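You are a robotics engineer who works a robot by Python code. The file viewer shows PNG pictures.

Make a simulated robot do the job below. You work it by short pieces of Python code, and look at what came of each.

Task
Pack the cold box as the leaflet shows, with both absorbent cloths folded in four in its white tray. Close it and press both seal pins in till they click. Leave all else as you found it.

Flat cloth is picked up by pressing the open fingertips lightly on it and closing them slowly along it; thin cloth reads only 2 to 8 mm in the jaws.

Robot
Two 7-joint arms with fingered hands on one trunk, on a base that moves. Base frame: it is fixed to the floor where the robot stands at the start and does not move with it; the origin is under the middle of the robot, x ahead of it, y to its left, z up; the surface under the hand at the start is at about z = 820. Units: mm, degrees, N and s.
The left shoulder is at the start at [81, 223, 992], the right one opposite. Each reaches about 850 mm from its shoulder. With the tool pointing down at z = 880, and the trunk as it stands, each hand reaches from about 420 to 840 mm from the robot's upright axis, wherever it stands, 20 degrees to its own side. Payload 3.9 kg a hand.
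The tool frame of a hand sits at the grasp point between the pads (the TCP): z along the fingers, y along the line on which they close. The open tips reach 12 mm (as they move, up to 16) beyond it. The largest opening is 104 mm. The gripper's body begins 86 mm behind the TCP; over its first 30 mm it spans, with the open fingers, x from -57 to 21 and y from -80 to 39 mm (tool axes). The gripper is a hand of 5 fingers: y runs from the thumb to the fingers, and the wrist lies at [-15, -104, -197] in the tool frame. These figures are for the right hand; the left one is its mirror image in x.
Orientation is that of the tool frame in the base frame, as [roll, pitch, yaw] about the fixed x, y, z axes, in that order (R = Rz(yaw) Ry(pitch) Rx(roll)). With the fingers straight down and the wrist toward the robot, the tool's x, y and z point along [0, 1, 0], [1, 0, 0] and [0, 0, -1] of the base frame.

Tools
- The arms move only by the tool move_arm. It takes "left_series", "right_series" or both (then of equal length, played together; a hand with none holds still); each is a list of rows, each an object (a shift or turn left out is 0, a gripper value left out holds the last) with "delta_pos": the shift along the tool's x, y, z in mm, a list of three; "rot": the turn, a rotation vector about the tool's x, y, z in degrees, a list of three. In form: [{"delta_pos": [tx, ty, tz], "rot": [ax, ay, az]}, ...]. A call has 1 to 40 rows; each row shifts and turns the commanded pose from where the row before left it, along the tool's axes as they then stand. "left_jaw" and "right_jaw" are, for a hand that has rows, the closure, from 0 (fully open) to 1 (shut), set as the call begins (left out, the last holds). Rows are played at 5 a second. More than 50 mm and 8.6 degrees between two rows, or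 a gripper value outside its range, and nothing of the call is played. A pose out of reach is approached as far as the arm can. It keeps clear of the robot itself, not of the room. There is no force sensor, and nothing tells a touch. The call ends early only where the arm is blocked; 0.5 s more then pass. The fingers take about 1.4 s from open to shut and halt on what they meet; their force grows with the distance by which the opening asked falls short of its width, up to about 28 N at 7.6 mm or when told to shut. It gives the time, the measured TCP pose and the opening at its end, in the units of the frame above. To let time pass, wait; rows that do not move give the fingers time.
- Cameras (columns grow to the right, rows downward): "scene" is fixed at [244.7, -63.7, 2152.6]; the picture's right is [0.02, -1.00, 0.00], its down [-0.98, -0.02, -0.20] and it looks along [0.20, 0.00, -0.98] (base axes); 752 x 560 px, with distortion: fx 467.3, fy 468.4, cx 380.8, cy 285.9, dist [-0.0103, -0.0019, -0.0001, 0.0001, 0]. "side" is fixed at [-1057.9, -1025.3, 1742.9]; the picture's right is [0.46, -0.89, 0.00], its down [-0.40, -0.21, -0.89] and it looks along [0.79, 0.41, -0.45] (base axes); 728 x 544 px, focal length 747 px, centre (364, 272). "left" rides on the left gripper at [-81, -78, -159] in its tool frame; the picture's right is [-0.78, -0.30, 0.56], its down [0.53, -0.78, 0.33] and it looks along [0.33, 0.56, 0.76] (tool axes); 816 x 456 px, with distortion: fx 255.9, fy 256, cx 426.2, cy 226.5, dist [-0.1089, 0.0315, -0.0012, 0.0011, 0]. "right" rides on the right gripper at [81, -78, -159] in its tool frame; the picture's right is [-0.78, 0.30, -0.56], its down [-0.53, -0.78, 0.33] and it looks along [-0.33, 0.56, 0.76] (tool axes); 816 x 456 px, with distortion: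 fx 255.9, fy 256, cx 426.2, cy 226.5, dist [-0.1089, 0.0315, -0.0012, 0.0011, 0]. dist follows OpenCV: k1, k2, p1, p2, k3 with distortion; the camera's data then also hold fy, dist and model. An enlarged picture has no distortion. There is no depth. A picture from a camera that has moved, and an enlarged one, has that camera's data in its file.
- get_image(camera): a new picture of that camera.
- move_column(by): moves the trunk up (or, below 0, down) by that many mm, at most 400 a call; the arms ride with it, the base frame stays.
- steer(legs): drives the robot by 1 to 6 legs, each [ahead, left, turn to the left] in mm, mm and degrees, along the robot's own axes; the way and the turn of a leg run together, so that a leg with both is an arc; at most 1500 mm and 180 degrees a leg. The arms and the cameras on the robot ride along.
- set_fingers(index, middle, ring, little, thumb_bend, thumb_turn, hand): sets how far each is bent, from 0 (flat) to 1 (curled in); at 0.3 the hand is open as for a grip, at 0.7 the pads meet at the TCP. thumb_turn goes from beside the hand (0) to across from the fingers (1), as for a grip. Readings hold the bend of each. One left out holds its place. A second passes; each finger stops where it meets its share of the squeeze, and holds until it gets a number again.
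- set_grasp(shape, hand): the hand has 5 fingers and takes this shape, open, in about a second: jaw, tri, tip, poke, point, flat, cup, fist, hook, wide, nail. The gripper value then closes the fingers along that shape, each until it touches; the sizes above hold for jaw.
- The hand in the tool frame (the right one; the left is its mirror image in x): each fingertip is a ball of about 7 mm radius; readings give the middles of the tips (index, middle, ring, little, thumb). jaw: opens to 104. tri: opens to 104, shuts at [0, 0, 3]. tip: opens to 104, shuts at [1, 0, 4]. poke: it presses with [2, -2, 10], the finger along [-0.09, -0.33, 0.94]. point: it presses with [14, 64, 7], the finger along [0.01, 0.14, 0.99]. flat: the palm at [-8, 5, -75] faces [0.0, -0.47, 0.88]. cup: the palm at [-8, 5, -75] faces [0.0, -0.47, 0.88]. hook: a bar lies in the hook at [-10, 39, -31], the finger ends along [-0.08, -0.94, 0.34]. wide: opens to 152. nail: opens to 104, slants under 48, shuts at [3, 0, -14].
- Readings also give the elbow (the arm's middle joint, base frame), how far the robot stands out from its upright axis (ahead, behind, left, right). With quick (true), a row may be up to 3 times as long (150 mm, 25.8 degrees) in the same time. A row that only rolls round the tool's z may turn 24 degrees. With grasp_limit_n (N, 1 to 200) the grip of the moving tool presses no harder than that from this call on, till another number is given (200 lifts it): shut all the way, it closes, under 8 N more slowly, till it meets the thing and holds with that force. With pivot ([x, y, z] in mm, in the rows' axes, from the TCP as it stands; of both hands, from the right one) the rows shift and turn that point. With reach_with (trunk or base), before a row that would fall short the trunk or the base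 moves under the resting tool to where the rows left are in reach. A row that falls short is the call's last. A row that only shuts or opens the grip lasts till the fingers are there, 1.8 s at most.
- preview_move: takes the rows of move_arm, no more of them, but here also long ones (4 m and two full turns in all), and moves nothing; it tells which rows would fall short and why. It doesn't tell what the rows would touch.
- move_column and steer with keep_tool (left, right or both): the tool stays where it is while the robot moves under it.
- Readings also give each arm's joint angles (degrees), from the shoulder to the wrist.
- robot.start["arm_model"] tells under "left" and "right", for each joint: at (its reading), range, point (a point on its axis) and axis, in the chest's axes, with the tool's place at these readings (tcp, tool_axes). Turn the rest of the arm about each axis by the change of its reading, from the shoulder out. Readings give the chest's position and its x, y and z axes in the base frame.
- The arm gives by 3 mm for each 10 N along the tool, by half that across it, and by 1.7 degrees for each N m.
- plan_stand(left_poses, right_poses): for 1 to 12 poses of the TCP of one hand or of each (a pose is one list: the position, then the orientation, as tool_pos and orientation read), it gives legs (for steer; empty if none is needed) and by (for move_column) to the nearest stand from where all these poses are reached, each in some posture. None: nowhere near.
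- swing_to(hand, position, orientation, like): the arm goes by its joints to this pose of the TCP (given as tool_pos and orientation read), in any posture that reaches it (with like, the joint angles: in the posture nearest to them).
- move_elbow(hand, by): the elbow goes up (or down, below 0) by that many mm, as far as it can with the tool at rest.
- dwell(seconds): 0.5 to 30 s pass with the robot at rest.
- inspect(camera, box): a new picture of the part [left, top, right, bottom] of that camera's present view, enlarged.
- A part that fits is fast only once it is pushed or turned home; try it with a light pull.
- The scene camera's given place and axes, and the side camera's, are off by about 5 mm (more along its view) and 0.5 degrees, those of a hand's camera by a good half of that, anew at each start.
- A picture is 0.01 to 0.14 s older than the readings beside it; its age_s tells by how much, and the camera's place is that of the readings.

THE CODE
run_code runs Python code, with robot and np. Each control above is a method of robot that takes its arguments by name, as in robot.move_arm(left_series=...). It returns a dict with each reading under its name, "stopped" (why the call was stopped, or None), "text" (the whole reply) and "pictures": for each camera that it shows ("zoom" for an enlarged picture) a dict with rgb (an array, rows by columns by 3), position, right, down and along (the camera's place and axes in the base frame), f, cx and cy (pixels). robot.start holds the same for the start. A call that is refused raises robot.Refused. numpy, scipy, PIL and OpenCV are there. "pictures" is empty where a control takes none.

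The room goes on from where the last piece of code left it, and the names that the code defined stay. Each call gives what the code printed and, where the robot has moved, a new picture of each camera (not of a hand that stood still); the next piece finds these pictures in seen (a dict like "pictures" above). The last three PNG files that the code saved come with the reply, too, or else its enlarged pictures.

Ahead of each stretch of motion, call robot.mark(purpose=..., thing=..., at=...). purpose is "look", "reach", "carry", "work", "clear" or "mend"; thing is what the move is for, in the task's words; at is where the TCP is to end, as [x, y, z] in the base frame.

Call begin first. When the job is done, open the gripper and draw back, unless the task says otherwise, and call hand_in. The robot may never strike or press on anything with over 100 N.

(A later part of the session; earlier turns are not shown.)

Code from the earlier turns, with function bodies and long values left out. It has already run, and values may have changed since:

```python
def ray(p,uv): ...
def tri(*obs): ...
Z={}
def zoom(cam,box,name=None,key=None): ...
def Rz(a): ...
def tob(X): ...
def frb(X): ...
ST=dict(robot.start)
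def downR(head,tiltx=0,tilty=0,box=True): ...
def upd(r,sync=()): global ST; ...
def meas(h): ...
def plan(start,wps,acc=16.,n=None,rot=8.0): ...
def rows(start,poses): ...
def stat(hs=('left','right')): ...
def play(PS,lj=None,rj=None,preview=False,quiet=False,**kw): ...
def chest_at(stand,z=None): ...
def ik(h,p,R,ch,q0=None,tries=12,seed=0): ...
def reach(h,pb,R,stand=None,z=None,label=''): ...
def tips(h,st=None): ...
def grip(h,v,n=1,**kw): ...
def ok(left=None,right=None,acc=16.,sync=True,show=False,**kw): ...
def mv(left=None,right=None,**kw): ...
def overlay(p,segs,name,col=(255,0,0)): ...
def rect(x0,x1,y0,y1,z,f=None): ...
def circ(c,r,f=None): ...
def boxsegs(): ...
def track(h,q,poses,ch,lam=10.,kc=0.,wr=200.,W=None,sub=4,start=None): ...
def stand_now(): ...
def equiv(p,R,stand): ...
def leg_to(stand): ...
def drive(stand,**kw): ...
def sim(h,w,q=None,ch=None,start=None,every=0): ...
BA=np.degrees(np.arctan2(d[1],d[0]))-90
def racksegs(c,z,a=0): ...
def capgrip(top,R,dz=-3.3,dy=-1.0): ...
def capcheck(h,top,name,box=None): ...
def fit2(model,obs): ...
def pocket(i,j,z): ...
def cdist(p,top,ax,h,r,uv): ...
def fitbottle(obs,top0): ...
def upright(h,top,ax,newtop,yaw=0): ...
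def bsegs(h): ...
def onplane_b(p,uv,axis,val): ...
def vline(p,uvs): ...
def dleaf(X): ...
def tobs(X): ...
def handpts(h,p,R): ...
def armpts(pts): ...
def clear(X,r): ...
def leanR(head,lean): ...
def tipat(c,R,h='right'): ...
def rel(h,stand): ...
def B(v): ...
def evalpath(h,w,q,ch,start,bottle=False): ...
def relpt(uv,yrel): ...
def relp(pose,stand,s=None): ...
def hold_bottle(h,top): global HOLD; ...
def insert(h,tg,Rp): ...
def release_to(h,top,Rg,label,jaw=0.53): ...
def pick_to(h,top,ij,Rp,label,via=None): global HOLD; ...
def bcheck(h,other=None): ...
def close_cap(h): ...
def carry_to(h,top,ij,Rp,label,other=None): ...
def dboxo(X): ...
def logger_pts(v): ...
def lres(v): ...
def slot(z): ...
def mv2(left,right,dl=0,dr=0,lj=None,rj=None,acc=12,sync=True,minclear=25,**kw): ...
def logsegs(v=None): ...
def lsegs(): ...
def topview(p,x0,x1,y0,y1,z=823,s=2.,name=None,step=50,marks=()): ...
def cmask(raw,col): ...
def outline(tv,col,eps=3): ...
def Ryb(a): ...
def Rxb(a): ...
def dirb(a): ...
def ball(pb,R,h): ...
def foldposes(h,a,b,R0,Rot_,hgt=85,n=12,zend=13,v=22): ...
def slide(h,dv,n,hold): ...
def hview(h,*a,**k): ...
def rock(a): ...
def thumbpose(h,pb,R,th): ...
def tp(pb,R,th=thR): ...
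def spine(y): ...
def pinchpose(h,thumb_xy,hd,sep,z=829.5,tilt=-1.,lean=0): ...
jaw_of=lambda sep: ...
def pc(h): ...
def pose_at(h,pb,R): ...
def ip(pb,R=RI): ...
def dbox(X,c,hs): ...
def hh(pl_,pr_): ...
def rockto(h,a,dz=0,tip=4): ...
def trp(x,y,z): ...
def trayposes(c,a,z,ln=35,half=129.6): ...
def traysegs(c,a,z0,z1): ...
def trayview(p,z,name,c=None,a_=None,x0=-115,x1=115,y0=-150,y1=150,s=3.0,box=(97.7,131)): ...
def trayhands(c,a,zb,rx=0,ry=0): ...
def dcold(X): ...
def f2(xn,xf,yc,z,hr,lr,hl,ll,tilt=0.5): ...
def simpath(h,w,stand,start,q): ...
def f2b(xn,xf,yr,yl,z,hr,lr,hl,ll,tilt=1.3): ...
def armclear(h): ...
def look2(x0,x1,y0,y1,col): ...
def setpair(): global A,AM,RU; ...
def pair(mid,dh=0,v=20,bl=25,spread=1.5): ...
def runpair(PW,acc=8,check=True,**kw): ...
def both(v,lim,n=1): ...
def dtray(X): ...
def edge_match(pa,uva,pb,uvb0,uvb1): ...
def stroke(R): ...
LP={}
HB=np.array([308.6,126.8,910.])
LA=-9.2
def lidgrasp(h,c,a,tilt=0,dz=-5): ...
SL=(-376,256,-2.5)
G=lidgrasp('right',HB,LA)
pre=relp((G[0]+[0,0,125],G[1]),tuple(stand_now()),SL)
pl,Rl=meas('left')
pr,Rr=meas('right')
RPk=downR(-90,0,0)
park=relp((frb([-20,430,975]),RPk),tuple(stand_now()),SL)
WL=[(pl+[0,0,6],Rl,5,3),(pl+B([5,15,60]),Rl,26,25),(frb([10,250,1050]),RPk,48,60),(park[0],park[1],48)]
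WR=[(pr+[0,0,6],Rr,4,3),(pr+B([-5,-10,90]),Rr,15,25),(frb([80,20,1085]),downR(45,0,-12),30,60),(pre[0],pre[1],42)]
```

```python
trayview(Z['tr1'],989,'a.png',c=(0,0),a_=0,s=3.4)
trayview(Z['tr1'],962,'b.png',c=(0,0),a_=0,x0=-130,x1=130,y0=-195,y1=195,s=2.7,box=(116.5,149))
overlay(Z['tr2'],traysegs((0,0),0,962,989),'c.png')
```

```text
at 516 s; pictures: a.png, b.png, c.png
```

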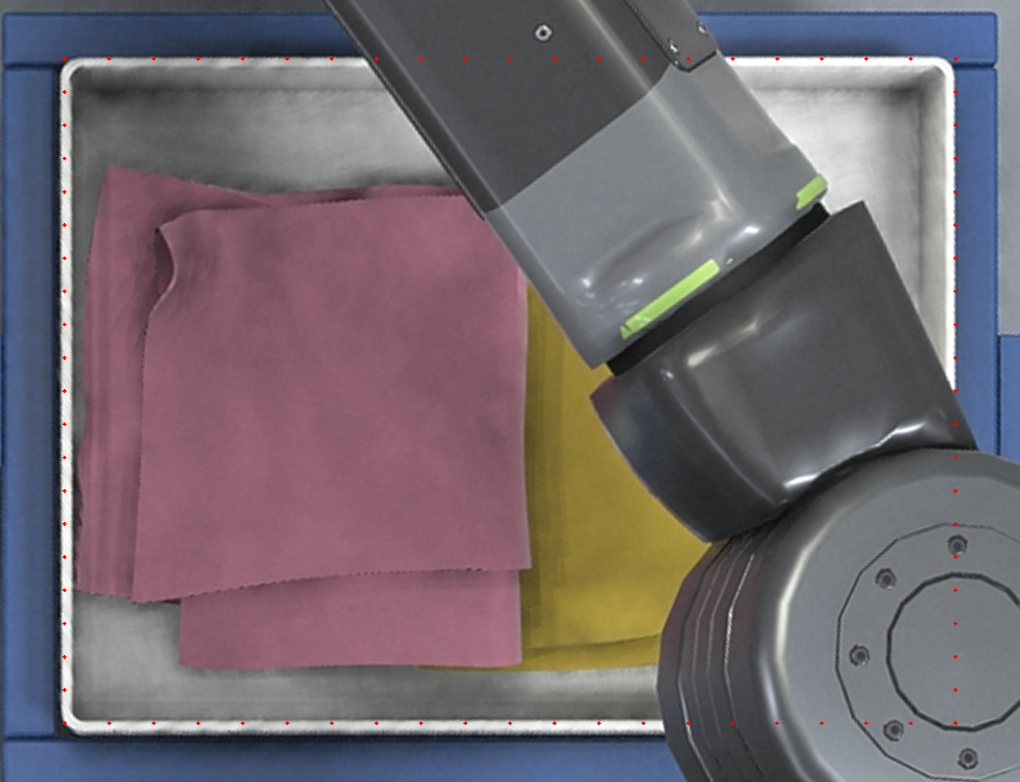

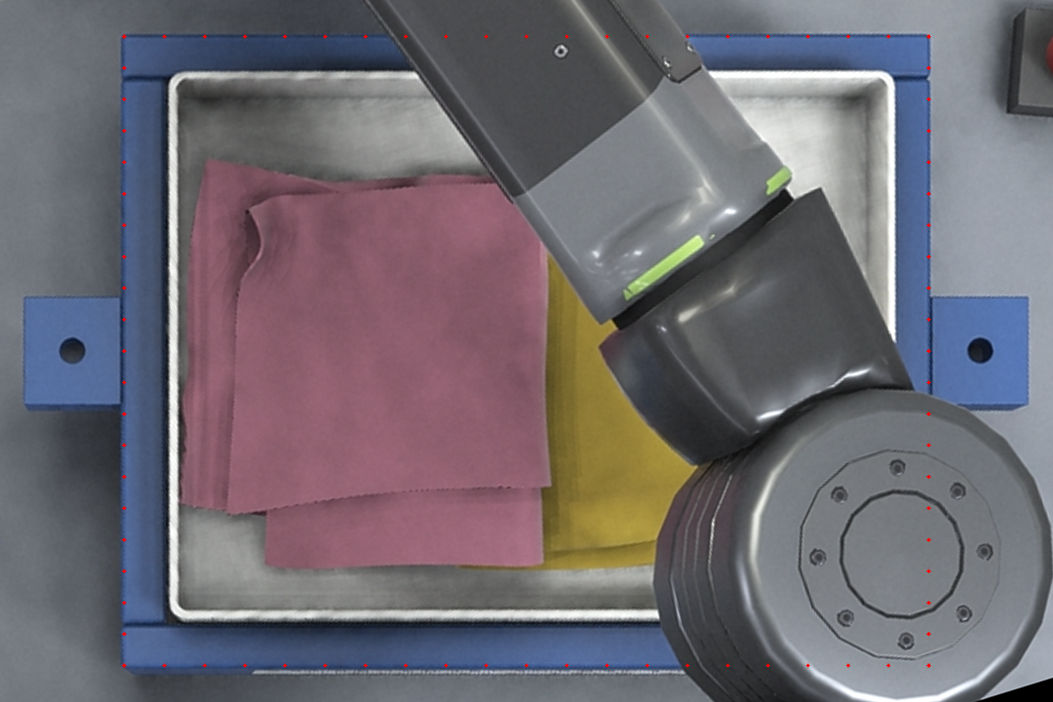

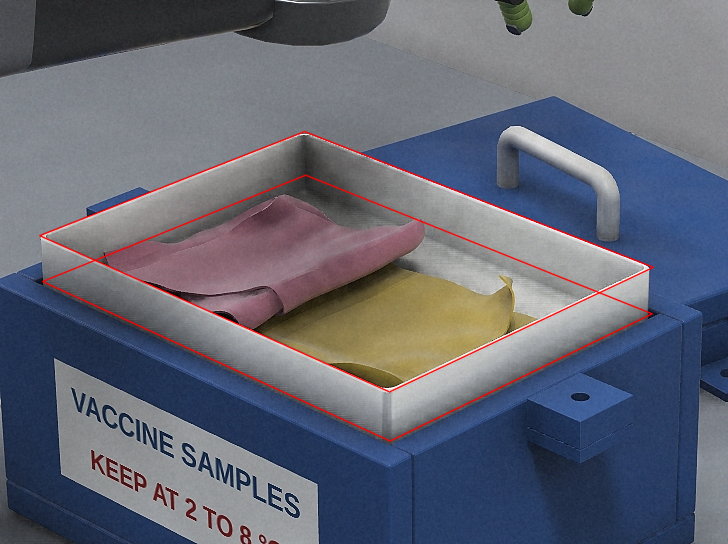

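```python
robot.mark(purpose='reach',thing='lid',at=[float(v) for v in G[0]])
r=upd(robot.set_grasp(shape='tri',hand='right'));print(r['right_fingertips'])
drive(SL)
R=downR(LA,0,0);G=(frb(HB+[0,0,-0.5])-R@np.array([-1.,0,0]),R)
r=mv(right=[(G[0]+[0,0,45],R,30)],rj=0.45)
print(ST['right_fingertips']);print(tobs(tips('right')).round(1),'armclear',armclear('right'))
p=zoom('right',[290,170,520,360],None,'rh')
overlay(p,[[frb(LP['footL']),frb([316.2,176.5,910]),frb([300.9,77.5,910]),frb(LP['footR'])]],'a.png')
```

```text
[[8.1, 57.5, 3.4], [-9.3, 53.2, 5.7], [-24.7, -6.8, -54.6], [-36.9, -8.4, -62.1], [0.0, -57.9, 1.9]]
leg [42.9, 38.1, -0.0]
{}
left base [448.7 200.4 973.9] box [-20.8 429.5 973.9] ori [180.    0.  -16.1] | off cmd [0. 0. 0.] 0.0 deg | w 30.1 tip [0.58, 0.93, 0.95, 0.96, 0.58, 1.0] 
   q [80.3, 68.2, -89.3, 119.2, 107.7, -55.6, -45.2] elbow(box) [-201.5  764.  1206. ]
right base [ 682.2 -179.2 1029.2] box [ 309.   129.7 1029.2] ori [-179.8    0.3   64.7] | off cmd [0. 0. 0.] 0.0 deg | w 97.9 tri [0.32, 0.3, 0.95, 0.96, 0.33, 0.97] 
   q [86.9, 12.1, -82.0, 52.3, 54.9, -68.7, 50.8] elbow(box) [ -51.4  -35.7 1213. ]
t 518.5 robot(box) [-374.7  250.3] -2.9 chest [35.9, 137.2, 1230.5] stopped None
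right base [ 681.7 -180.9  954.7] box [309.  127.9 954.7] ori [179.9   0.1  64.8] | off cmd [0.3 0.1 0.2] 0.2 deg | w 57.2 tri [0.47, 0.48, 0.95, 0.96, 0.49, 1.0] 
   q [79.9, 11.4, -83.0, 50.1, 50.0, -62.0, 53.0] elbow(box) [ -54.7  -31.5 1173. ]
t 520.1 robot(box) [-375.   250.1] -2.9 chest [35.3, 136.8, 1230.5] stopped None
[[8.4, 35.0, 4.0], [-9.4, 36.1, 3.8], [-24.7, -6.8, -54.6], [-35.9, -8.5, -62.6], [-0.7, -34.9, 3.2]]
[[ 344.9  130.7  950.7]
 [ 343.2  113.   951. ]
 [ 298.3  104.7 1009.3]
 [ 294.9   93.9 1017.3]
 [ 274.4  132.7  951.4]] armclear 118.7152185787752
at 520 s; pictures: scene, right, left, side, a.png
```

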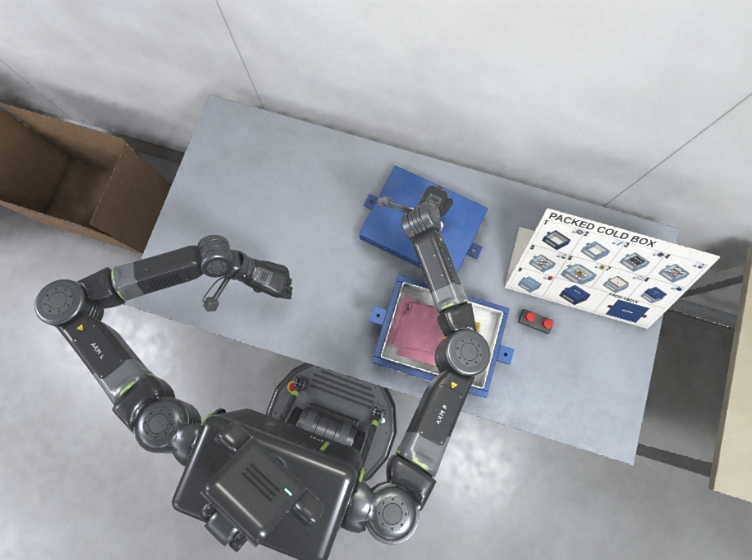

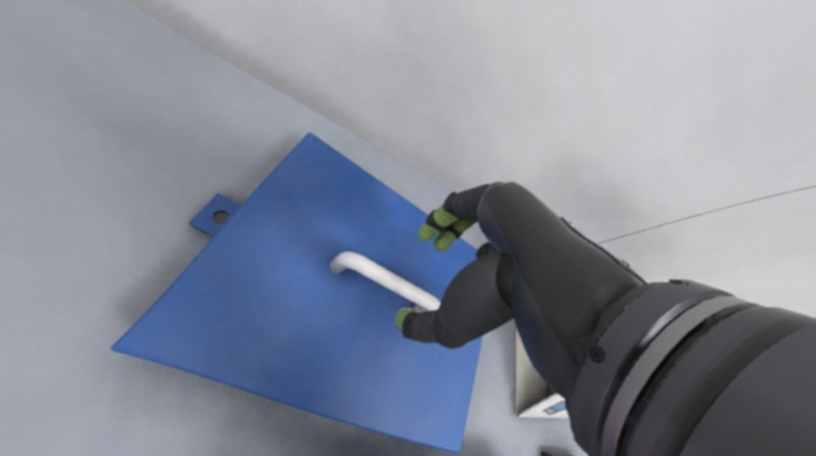

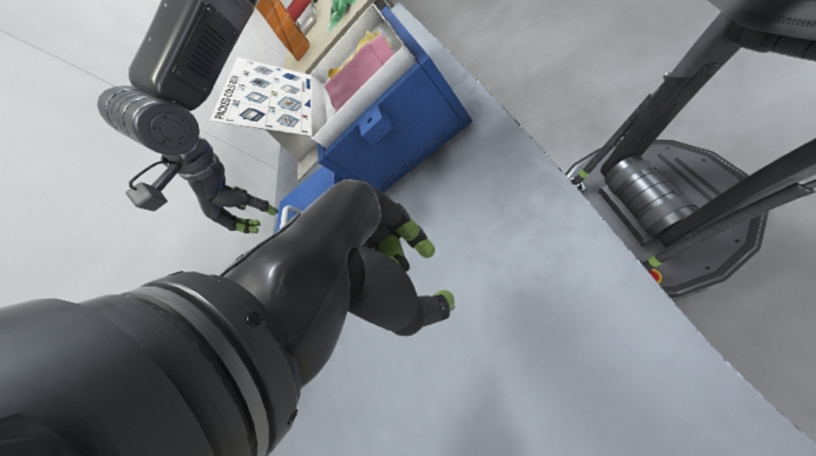

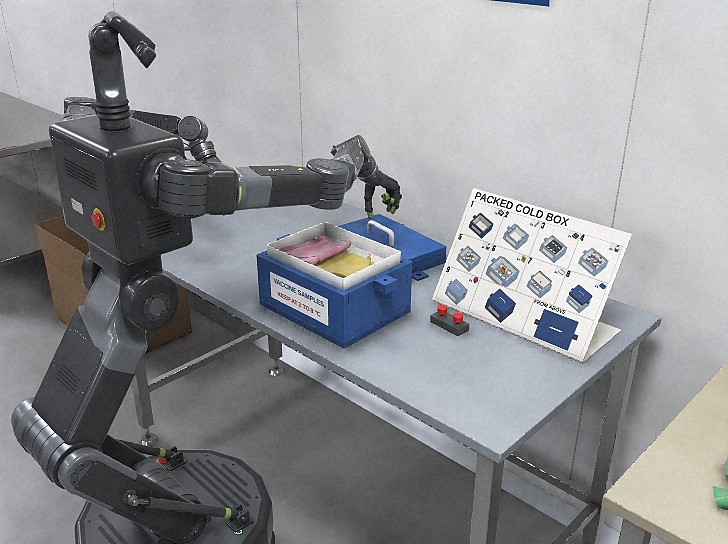

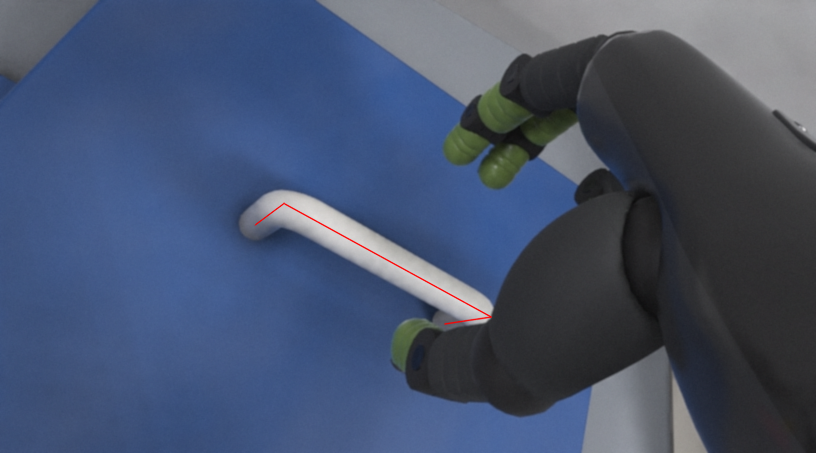

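```python
r=mv(right=[(G[0],G[1],14)],rj=0.6)
p0=dict(robot.get_image(camera='right')['pictures']['right']);p0['name']='right';Z['lid_pre']=p0
r=grip('right',1.0,grasp_limit_n=22)
print(tobs(tips('right')).round(1));stat(['right'])
def lidsegs(c,a,zb,Rt=np.eye(3)):
    "lid with bottom centre (c,zb), yaw a, extra tilt Rt (box frame)"
    M=Rt@Rz(a);f=lambda v:frb(np.array([c[0],c[1],zb])+M@np.array(v,float))
    rc=lambda x,y,z:[f([sx*x,sy*y,z]) for sx,sy in((1,1),(1,-1),(-1,-1),(-1,1),(1,1))]
    S=[rc(116.5,149,0),rc(116.5,149,50),[f([0,50,50]),f([0,50,88.5]),f([0,-50,88.5]),f([0,-50,50])]]
    for s in(1,-1):S.append([f([7*np.cos(t),s*168+7*np.sin(t),4.6]) for t in np.linspace(0,2*np.pi,17)])
    return S
p=dict(robot.get_image(camera='right')['pictures']['right']);p['name']='right'
overlay(zoom('right',[60,110,500,456]),lidsegs(HB[:2],LA,821.5),'a.png')
overlay(zoom('scene',[352,158,496,288]),lidsegs(HB[:2],LA,821.5),'b.png')
overlay(zoom('side',[335,200,455,290]),lidsegs(HB[:2],LA,821.5),'c.png')
```

```text
right base [ 681.1 -180.4  909.2] box [308.3 128.2 909.2] ori [179.9   0.1  64.8] | off cmd [-0.3  0.6 -0.3] 0.2 deg | w 39.6 tri [0.54, 0.55, 0.95, 0.96, 0.55, 1.0] 
   q [76.7, 9.8, -85.8, 46.3, 49.1, -56.8, 54.3] elbow(box) [ -57.2  -22.9 1154. ]
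t 521.4 robot(box) [-375.   250.1] -2.9 chest [35.2, 136.9, 1230.7] stopped None
right w 8.1 [0.68, 0.68, 1.0, 1.0, 0.66, 1.0] [[7.9, 10.5, 3.6], [-9.7, 9.8, 3.6], [-25.3, -7.2, -63.3], [-36.2, -8.1, -68.5], [0.3, -12.6, 3.4]] pos [681.7, -180.3, 908.8] None t 523.9
[[320.5 134.6 905.2]
 [317.  117.4 905.2]
 [297.8 104.8 972.1]
 [295.2  94.2 977.4]
 [296.4 130.8 905.4]]
right base [ 681.7 -180.3  908.8] box [308.8 128.5 908.8] ori [180.    0.1  64.8] | off cmd [ 0.3  0.7 -0.7] 0.2 deg | w 8.1 tri [0.68, 0.68, 1.0, 1.0, 0.66, 1.0] 
   q [76.6, 9.6, -85.7, 45.9, 49.2, -56.7, 54.1] elbow(box) [ -57.5  -21.9 1154. ]
t 523.9 robot(box) [-375.   250.1] -2.9 chest [35.2, 136.8, 1230.7] stopped None
at 524 s; pictures: scene, right, side, a.png, b.png, c.png
```

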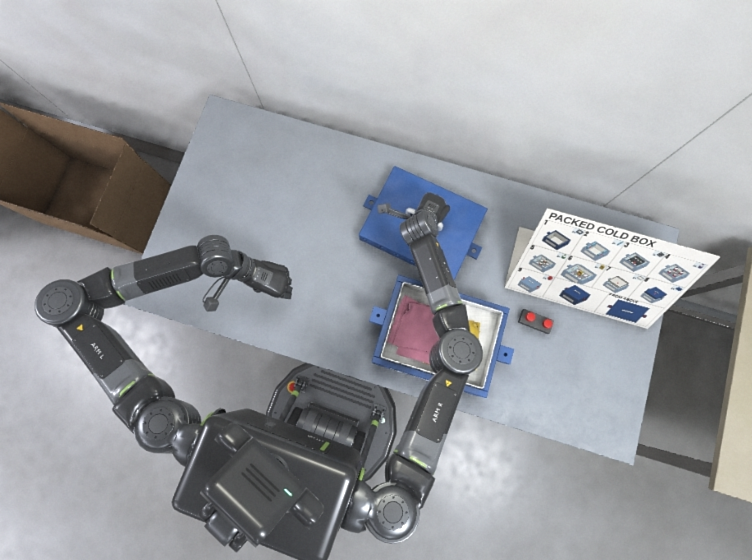

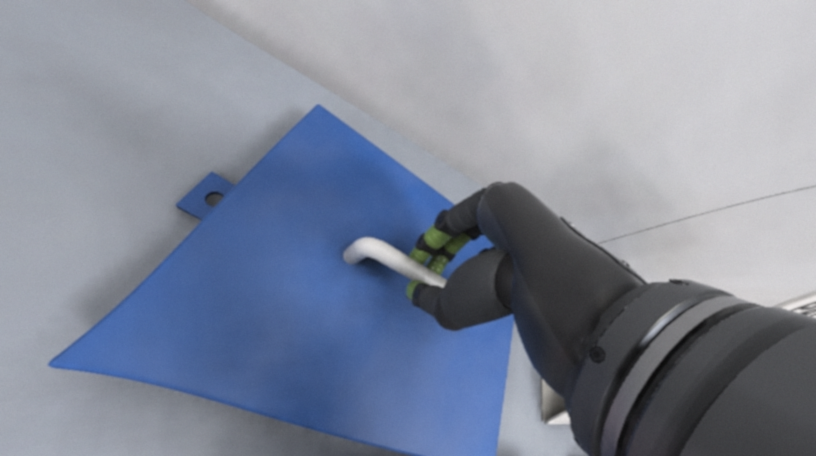

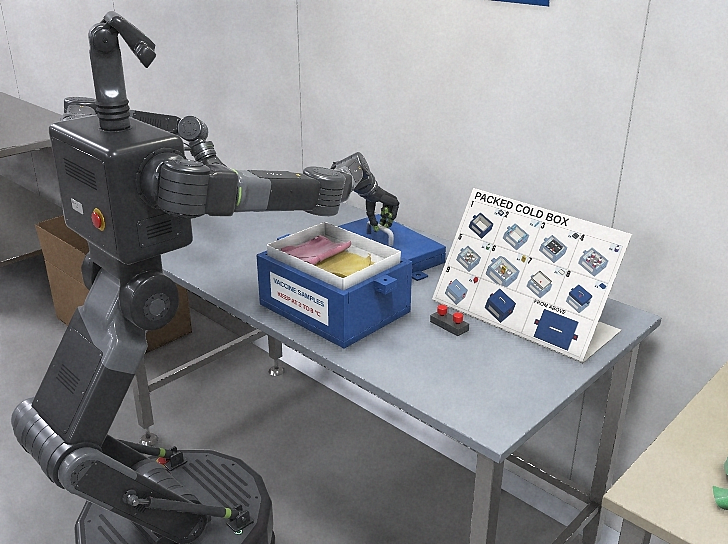

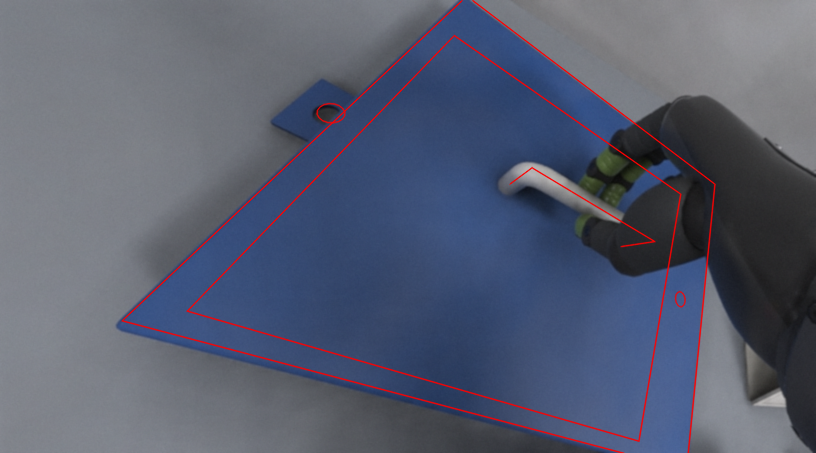

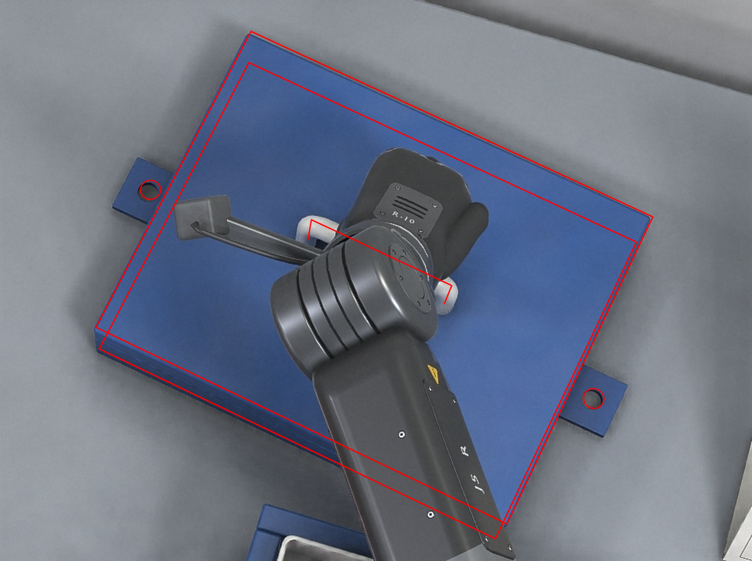

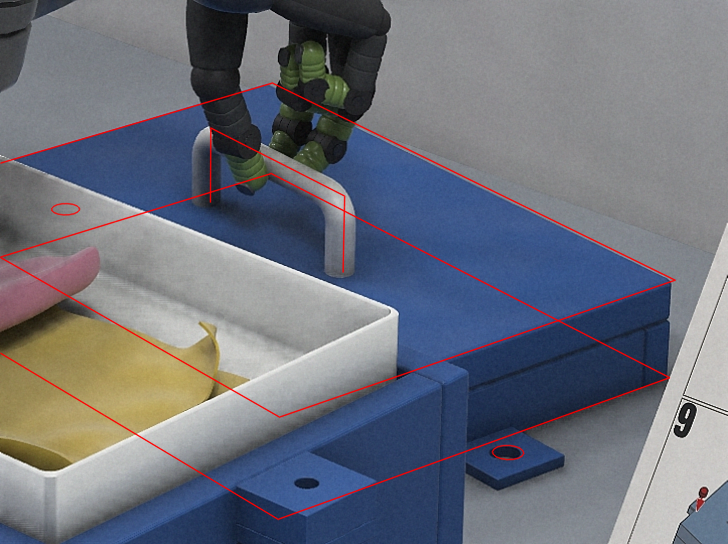

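```python
pr,Rr=meas('right')
robot.mark(purpose='carry',thing='lid',at=[float(v) for v in frb([0,1,1050])])
r=mv(right=[(pr+[0,0,15],Rr,6,6),(pr+[0,0,195],Rr,28)],acc=8)
print(ST['right_fingertips'])
t=tob(meas('right')[0]);zb=821.5+t[2]-908.8;cL=np.array([307,127.3])
overlay(zoom('right',[40,90,520,456],key='lr'),lidsegs(cL,LA,zb),'a.png')
overlay(zoom('scene',[340,135,520,280],key='ls'),lidsegs(cL,LA,zb),'b.png')
overlay(zoom('side',[310,120,470,240],key='ld'),lidsegs(cL,LA,zb),'c.png')
```

```text
right base [ 680.7 -181.  1103.7] box [ 308.1  127.6 1103.7] ori [-179.8   -0.3   64.7] | off cmd [-1.  -0.7 -0.1] 0.5 deg | w 8.1 tri [0.67, 0.68, 1.0, 1.0, 0.66, 1.0] 
   q [93.1, 11.7, -78.7, 51.1, 58.2, -74.5, 47.0] elbow(box) [ -50.7  -34.5 1249. ]
t 527.2 robot(box) [-375.   250.1] -2.9 chest [35.9, 136.5, 1230.0] stopped None
[[7.9, 10.5, 3.6], [-9.7, 9.8, 3.6], [-25.1, -4.9, -65.1], [-36.8, -5.1, -70.3], [0.3, -12.6, 3.4]]
at 527 s; pictures: scene, right, side, a.png, b.png, c.png
```

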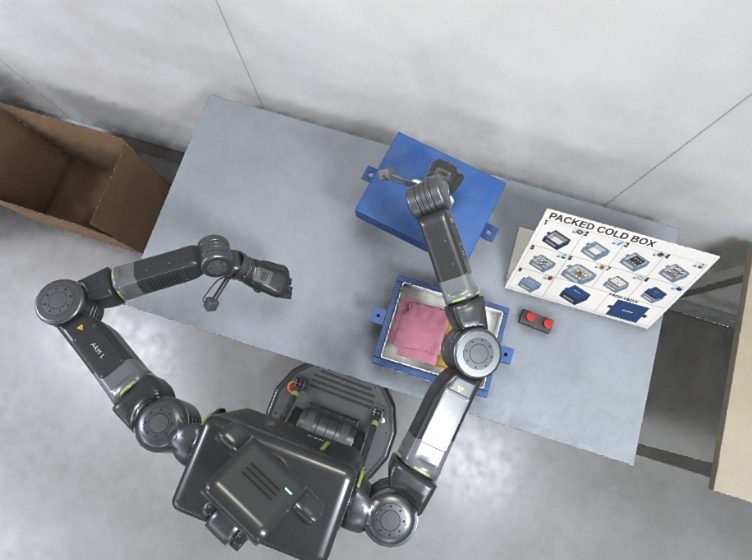

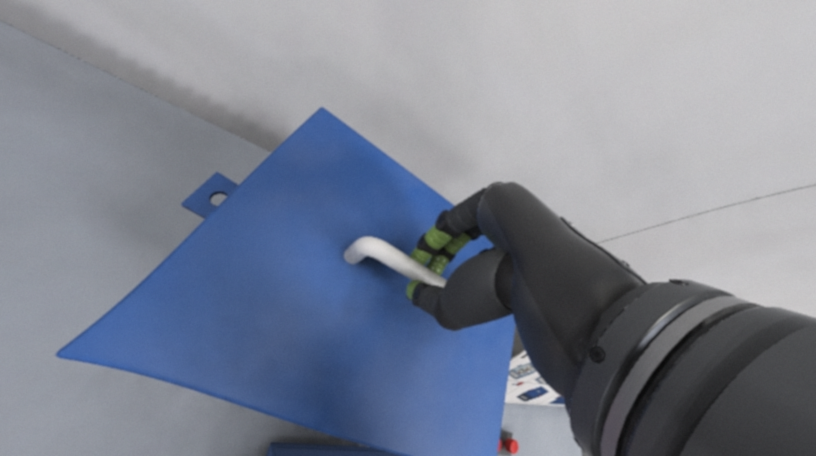

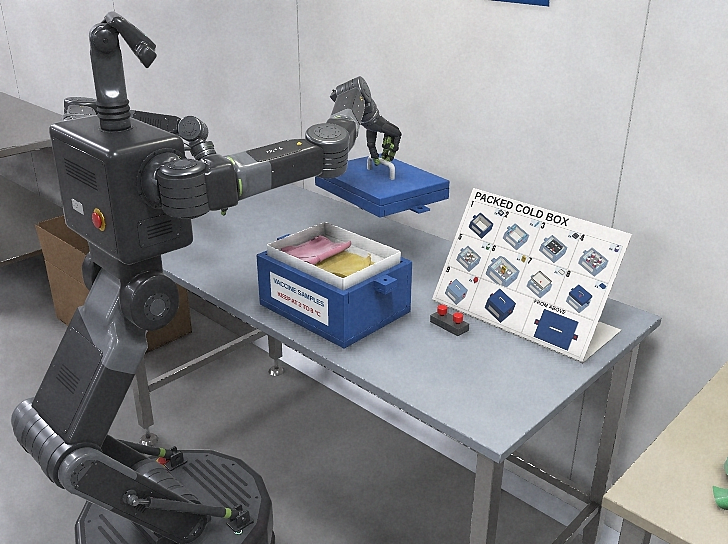

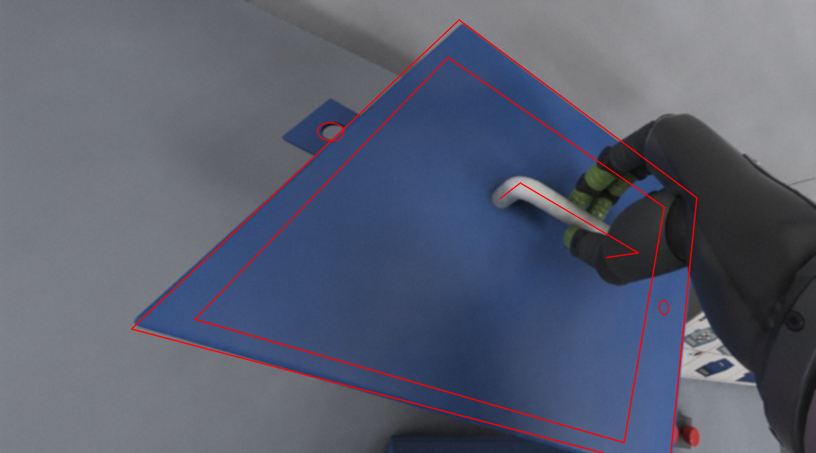

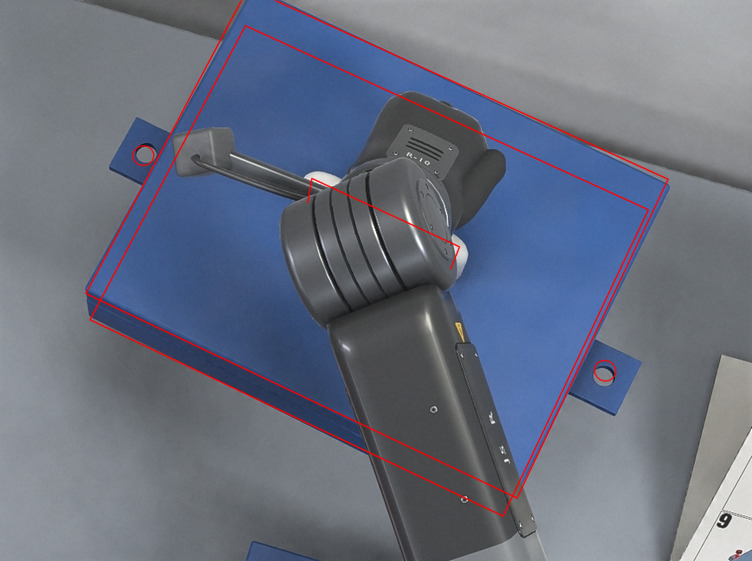

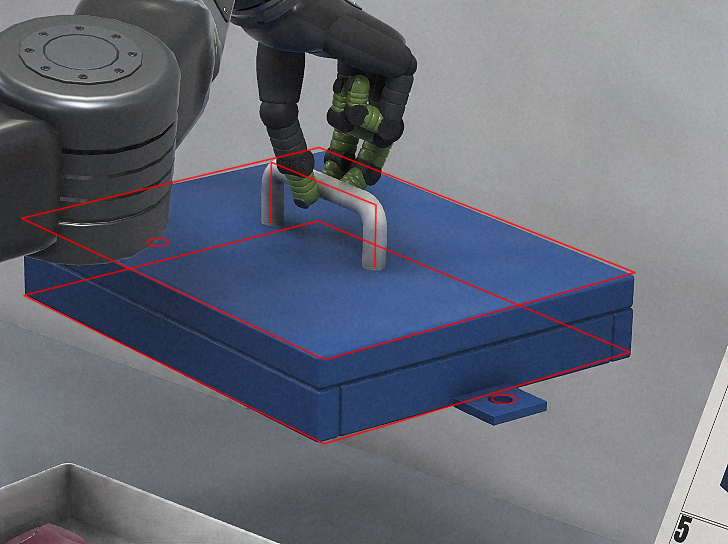

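```python
R0=downR(0.2,0,0)
W=[(frb([60,25,1106]),downR(-1.5,0,0),32,40),(frb([1.2,1.9,1104]),R0,20,10),(frb([1.2,1.9,1089.5]),R0,8)]
simpath('right',W,tuple(stand_now()),meas('right'),ST['right_joint angles'])
r=mv(right=W,acc=8)
t=tob(meas('right')[0]);zb=821.5+t[2]-908.8;cL=np.array([-0.4,0.4]);print(zb)
overlay(zoom('left',[290,0,500,200],key='ll'),lidsegs(cL,0,zb),'a.png')
overlay(zoom('scene',[350,250,540,415],key='ls'),lidsegs(cL,0,zb),'b.png')
overlay(zoom('side',[248,185,428,320],key='ld'),lidsegs(cL,0,zb),'c.png')
```

```text
right n 15 hand-box 87 arm-box 183 err 0.1 margins [ 78.  35.  68.   9.  96.  29. 109.] end q [ 87.  68. -74. 135.  66. -84.  63.] elb [-248. -274. 1229.]
right base [ 352.  -215.  1089.8] box [   1.8    3.6 1089.8] ori [-179.9    0.2   73.8] | off cmd [1.  1.5 0.3] 0.4 deg | w 7.5 tri [0.68, 0.67, 1.0, 1.0, 0.66, 1.0] 
   q [88.7, 67.4, -74.3, 135.2, 66.0, -84.6, 64.5] elbow(box) [-241.7 -274.  1231. ]
t 531.5 robot(box) [-375.   250.1] -2.9 chest [33.7, 135.7, 1229.8] stopped None
1002.4999999999998
at 532 s; pictures: scene, right, side, a.png, b.png, c.png
```

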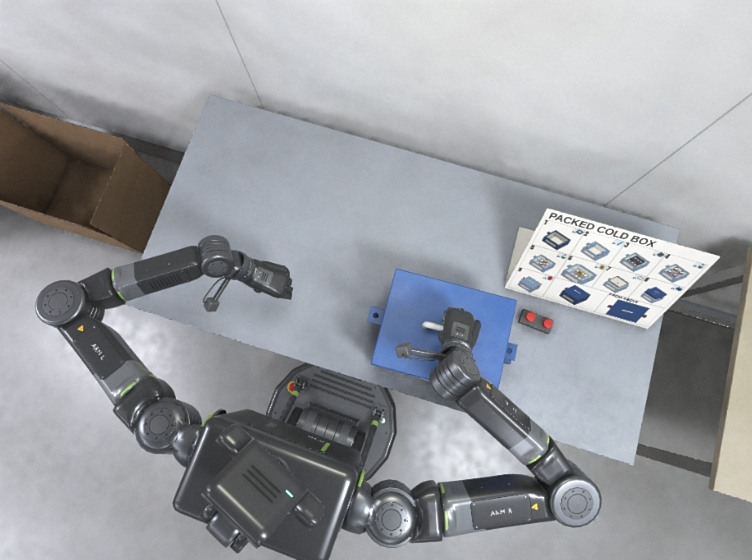

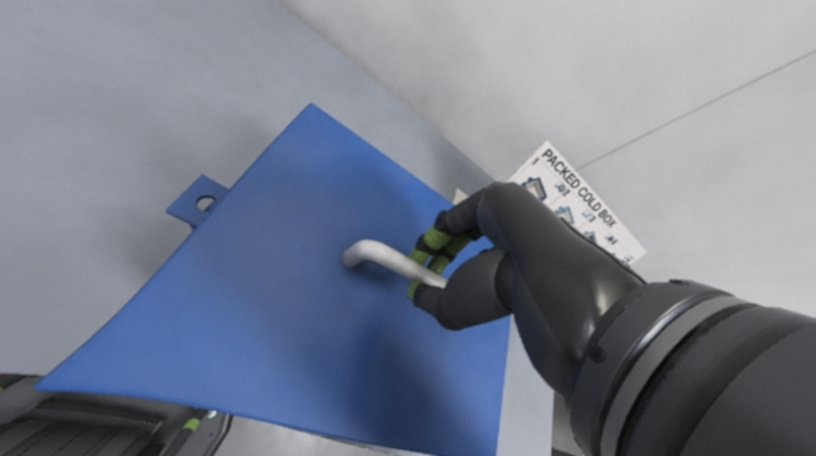

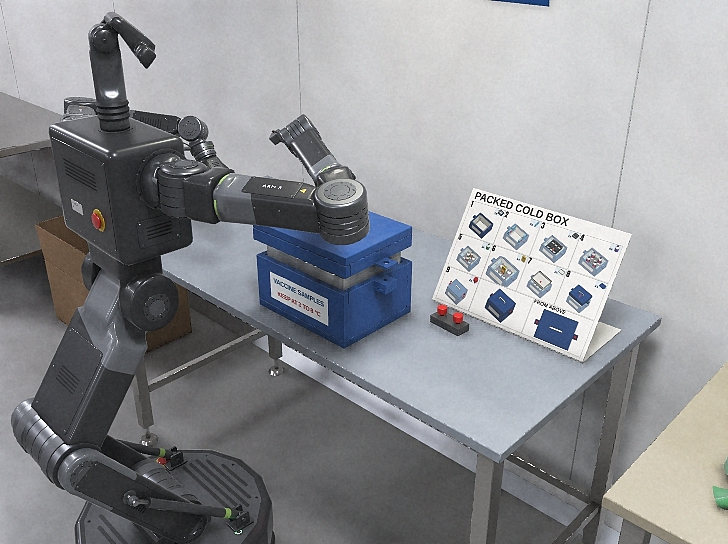

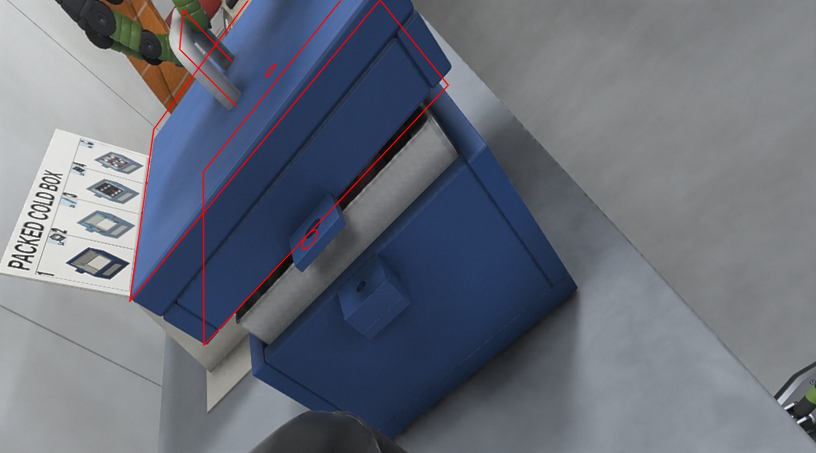

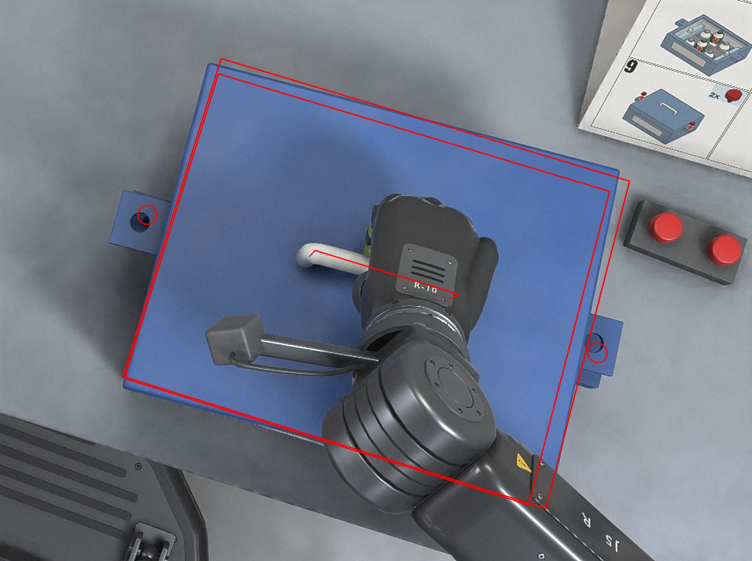

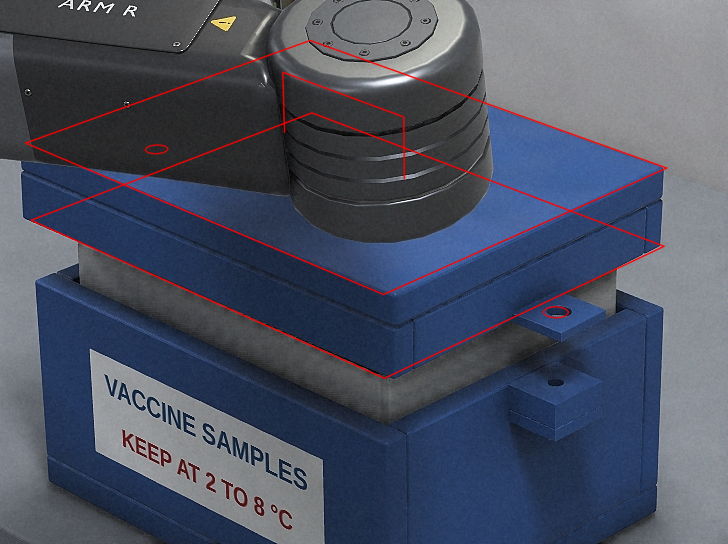

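```python
zoom('left',[290,0,500,200],'a.png',key='ll');zoom('scene',[350,250,540,415],'b.png',key='ls');zoom('side',[248,185,428,320],'c.png',key='ld')
pr_=dict(robot.get_image(camera='right')['pictures']['right']);pr_['name']='right';Z['lr']=pr_
```

```text
at 532 s; pictures: a.png, b.png, c.png
```

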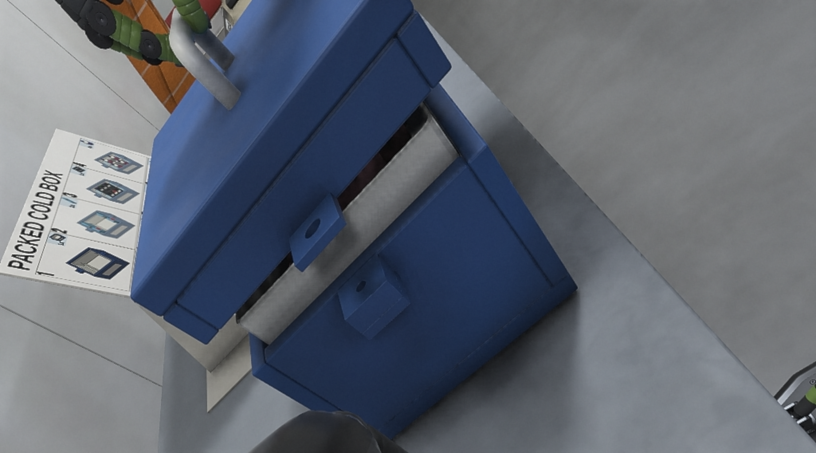

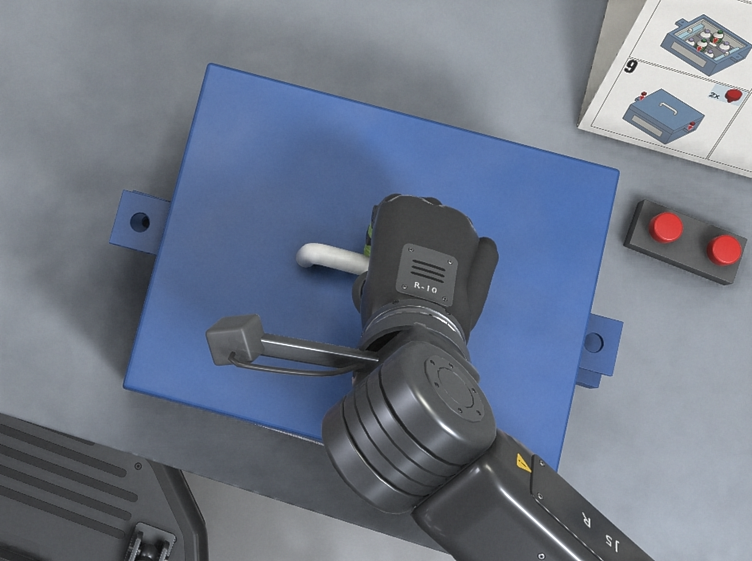

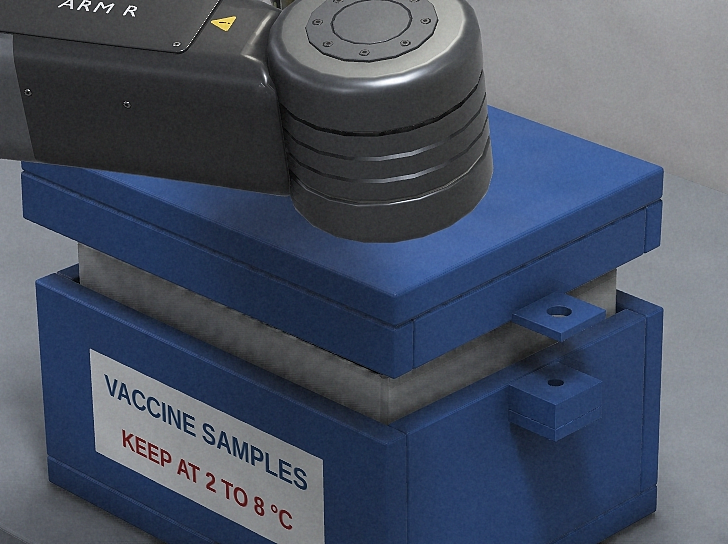

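```python
from scipy.optimize import least_squares
from scipy.spatial.transform import Rotation as Rot
LM=dict(FLt=(116.5,149,50),FRt=(116.5,-149,50),NLt=(-116.5,149,50),NRt=(-116.5,-149,50),FLb=(116.5,149,0),FRb=(116.5,-149,0),NLb=(-116.5,149,0),NRb=(-116.5,-149,0),hL=(0,168,4.6),hR=(0,-168,4.6),fL=(0,50,50),fR=(0,-50,50))
def fitlid(obs,x0=(0,0,1000,0,0,0)):
    def res(x):
        M=Rot.from_rotvec(np.radians(x[3:])).as_matrix();o=[]
        for p,k,uv in obs:
            X=frb(x[:3]+M@np.array(LM[k],float));c,d=ray(p,uv);v=X-c;o+=list(v-d*(v@d))
        return np.array(o)
    s=least_squares(res,np.array(x0,float));print('lid',s.x.round(2),'res',np.linalg.norm(s.fun.reshape(-1,3),axis=1).round(1));return s.x
S_,D_,L_=Z['ls'],Z['ld'],Z['ll']
obs=[(S_,'FLt',(208,63)),(S_,'FRt',(620,170)),(S_,'NLt',(123,387)),(S_,'hL',(140,222)),(S_,'hR',(594,343)),
(D_,'FRt',(665,169)),(D_,'NRt',(394,293)),(D_,'NRb',(395,379)),(D_,'FRb',(661,246)),(D_,'NLb',(23,218)),(D_,'hR',(559,311)),
(L_,'FLt',(130,300)),(L_,'FLb',(207,345)),(L_,'NLb',(452,66)),(L_,'hL',(312,228))]
xl=fitlid(obs)
print('box check',[ (k,tob(tri(*o)[0]).round(1)) for k,o in[('holeR',[(D_,(556,382)),(Z['tr1'],(628,358))]),('holeL',[(L_,(362,286)),(Z['tr1'],(118,201))])]])
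print(tob(meas('right')[0]),ST['right_fingertips'])
```

```text
lid [  -0.8    3.4 1002.5    1.1    0.7    2.4] res [0.7 0.3 1.2 0.3 0.6 0.9 1.  0.9 1.1 0.5 0.4 1.1 0.7 0.8 0.8]
box check [('holeR', array([   0.2, -168.1,  962.8])), ('holeL', array([ -0. , 167.6, 961.9]))]
[   1.8    3.6 1089.8] [[7.9, 10.5, 3.6], [-9.9, 11.6, 4.1], [-25.1, -4.9, -65.1], [-36.8, -5.1, -70.3], [-1.0, -13.0, 3.0]]
at 532 s; pictures: none, as the robot has not moved
```

```python
def lidcorr(x,target):
    p,R=meas('right');M=Rz(BA)@Rot.from_rotvec(np.radians(x[3:])).as_matrix()@Rz(-BA);Q=M.T
    return frb(target)+Q@(p-frb(x[:3])),Q@R
P1=lidcorr(xl,[-0.4,0.4,994.5])
r=mv(right=[(P1[0],P1[1],2.5)],acc=1.5,hold=2)
cL=np.array([-0.4,0.4]);zb=994.5
overlay(zoom('left',[290,0,500,200],key='ll'),lidsegs(cL,0,zb),'a.png')
overlay(zoom('scene',[350,250,540,415],key='ls'),lidsegs(cL,0,zb),'b.png')
overlay(zoom('side',[248,185,428,320],key='ld'),lidsegs(cL,0,zb),'c.png')
```

```text
right base [ 351.  -216.9 1081.4] box [   1.3    1.5 1081.4] ori [179.3   1.4  71.8] | off cmd [-0.  -0.7 -0.4] 0.4 deg | w 7.3 tri [0.68, 0.68, 1.0, 1.0, 0.66, 1.0] 
   q [87.7, 66.8, -75.3, 136.4, 62.4, -86.2, 67.5] elbow(box) [-239.1 -272.2 1228. ]
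t 533.2 robot(box) [-375.   250.1] -2.9 chest [33.6, 135.6, 1229.8] stopped None
at 533 s; pictures: scene, right, side, a.png, b.png, c.png
```

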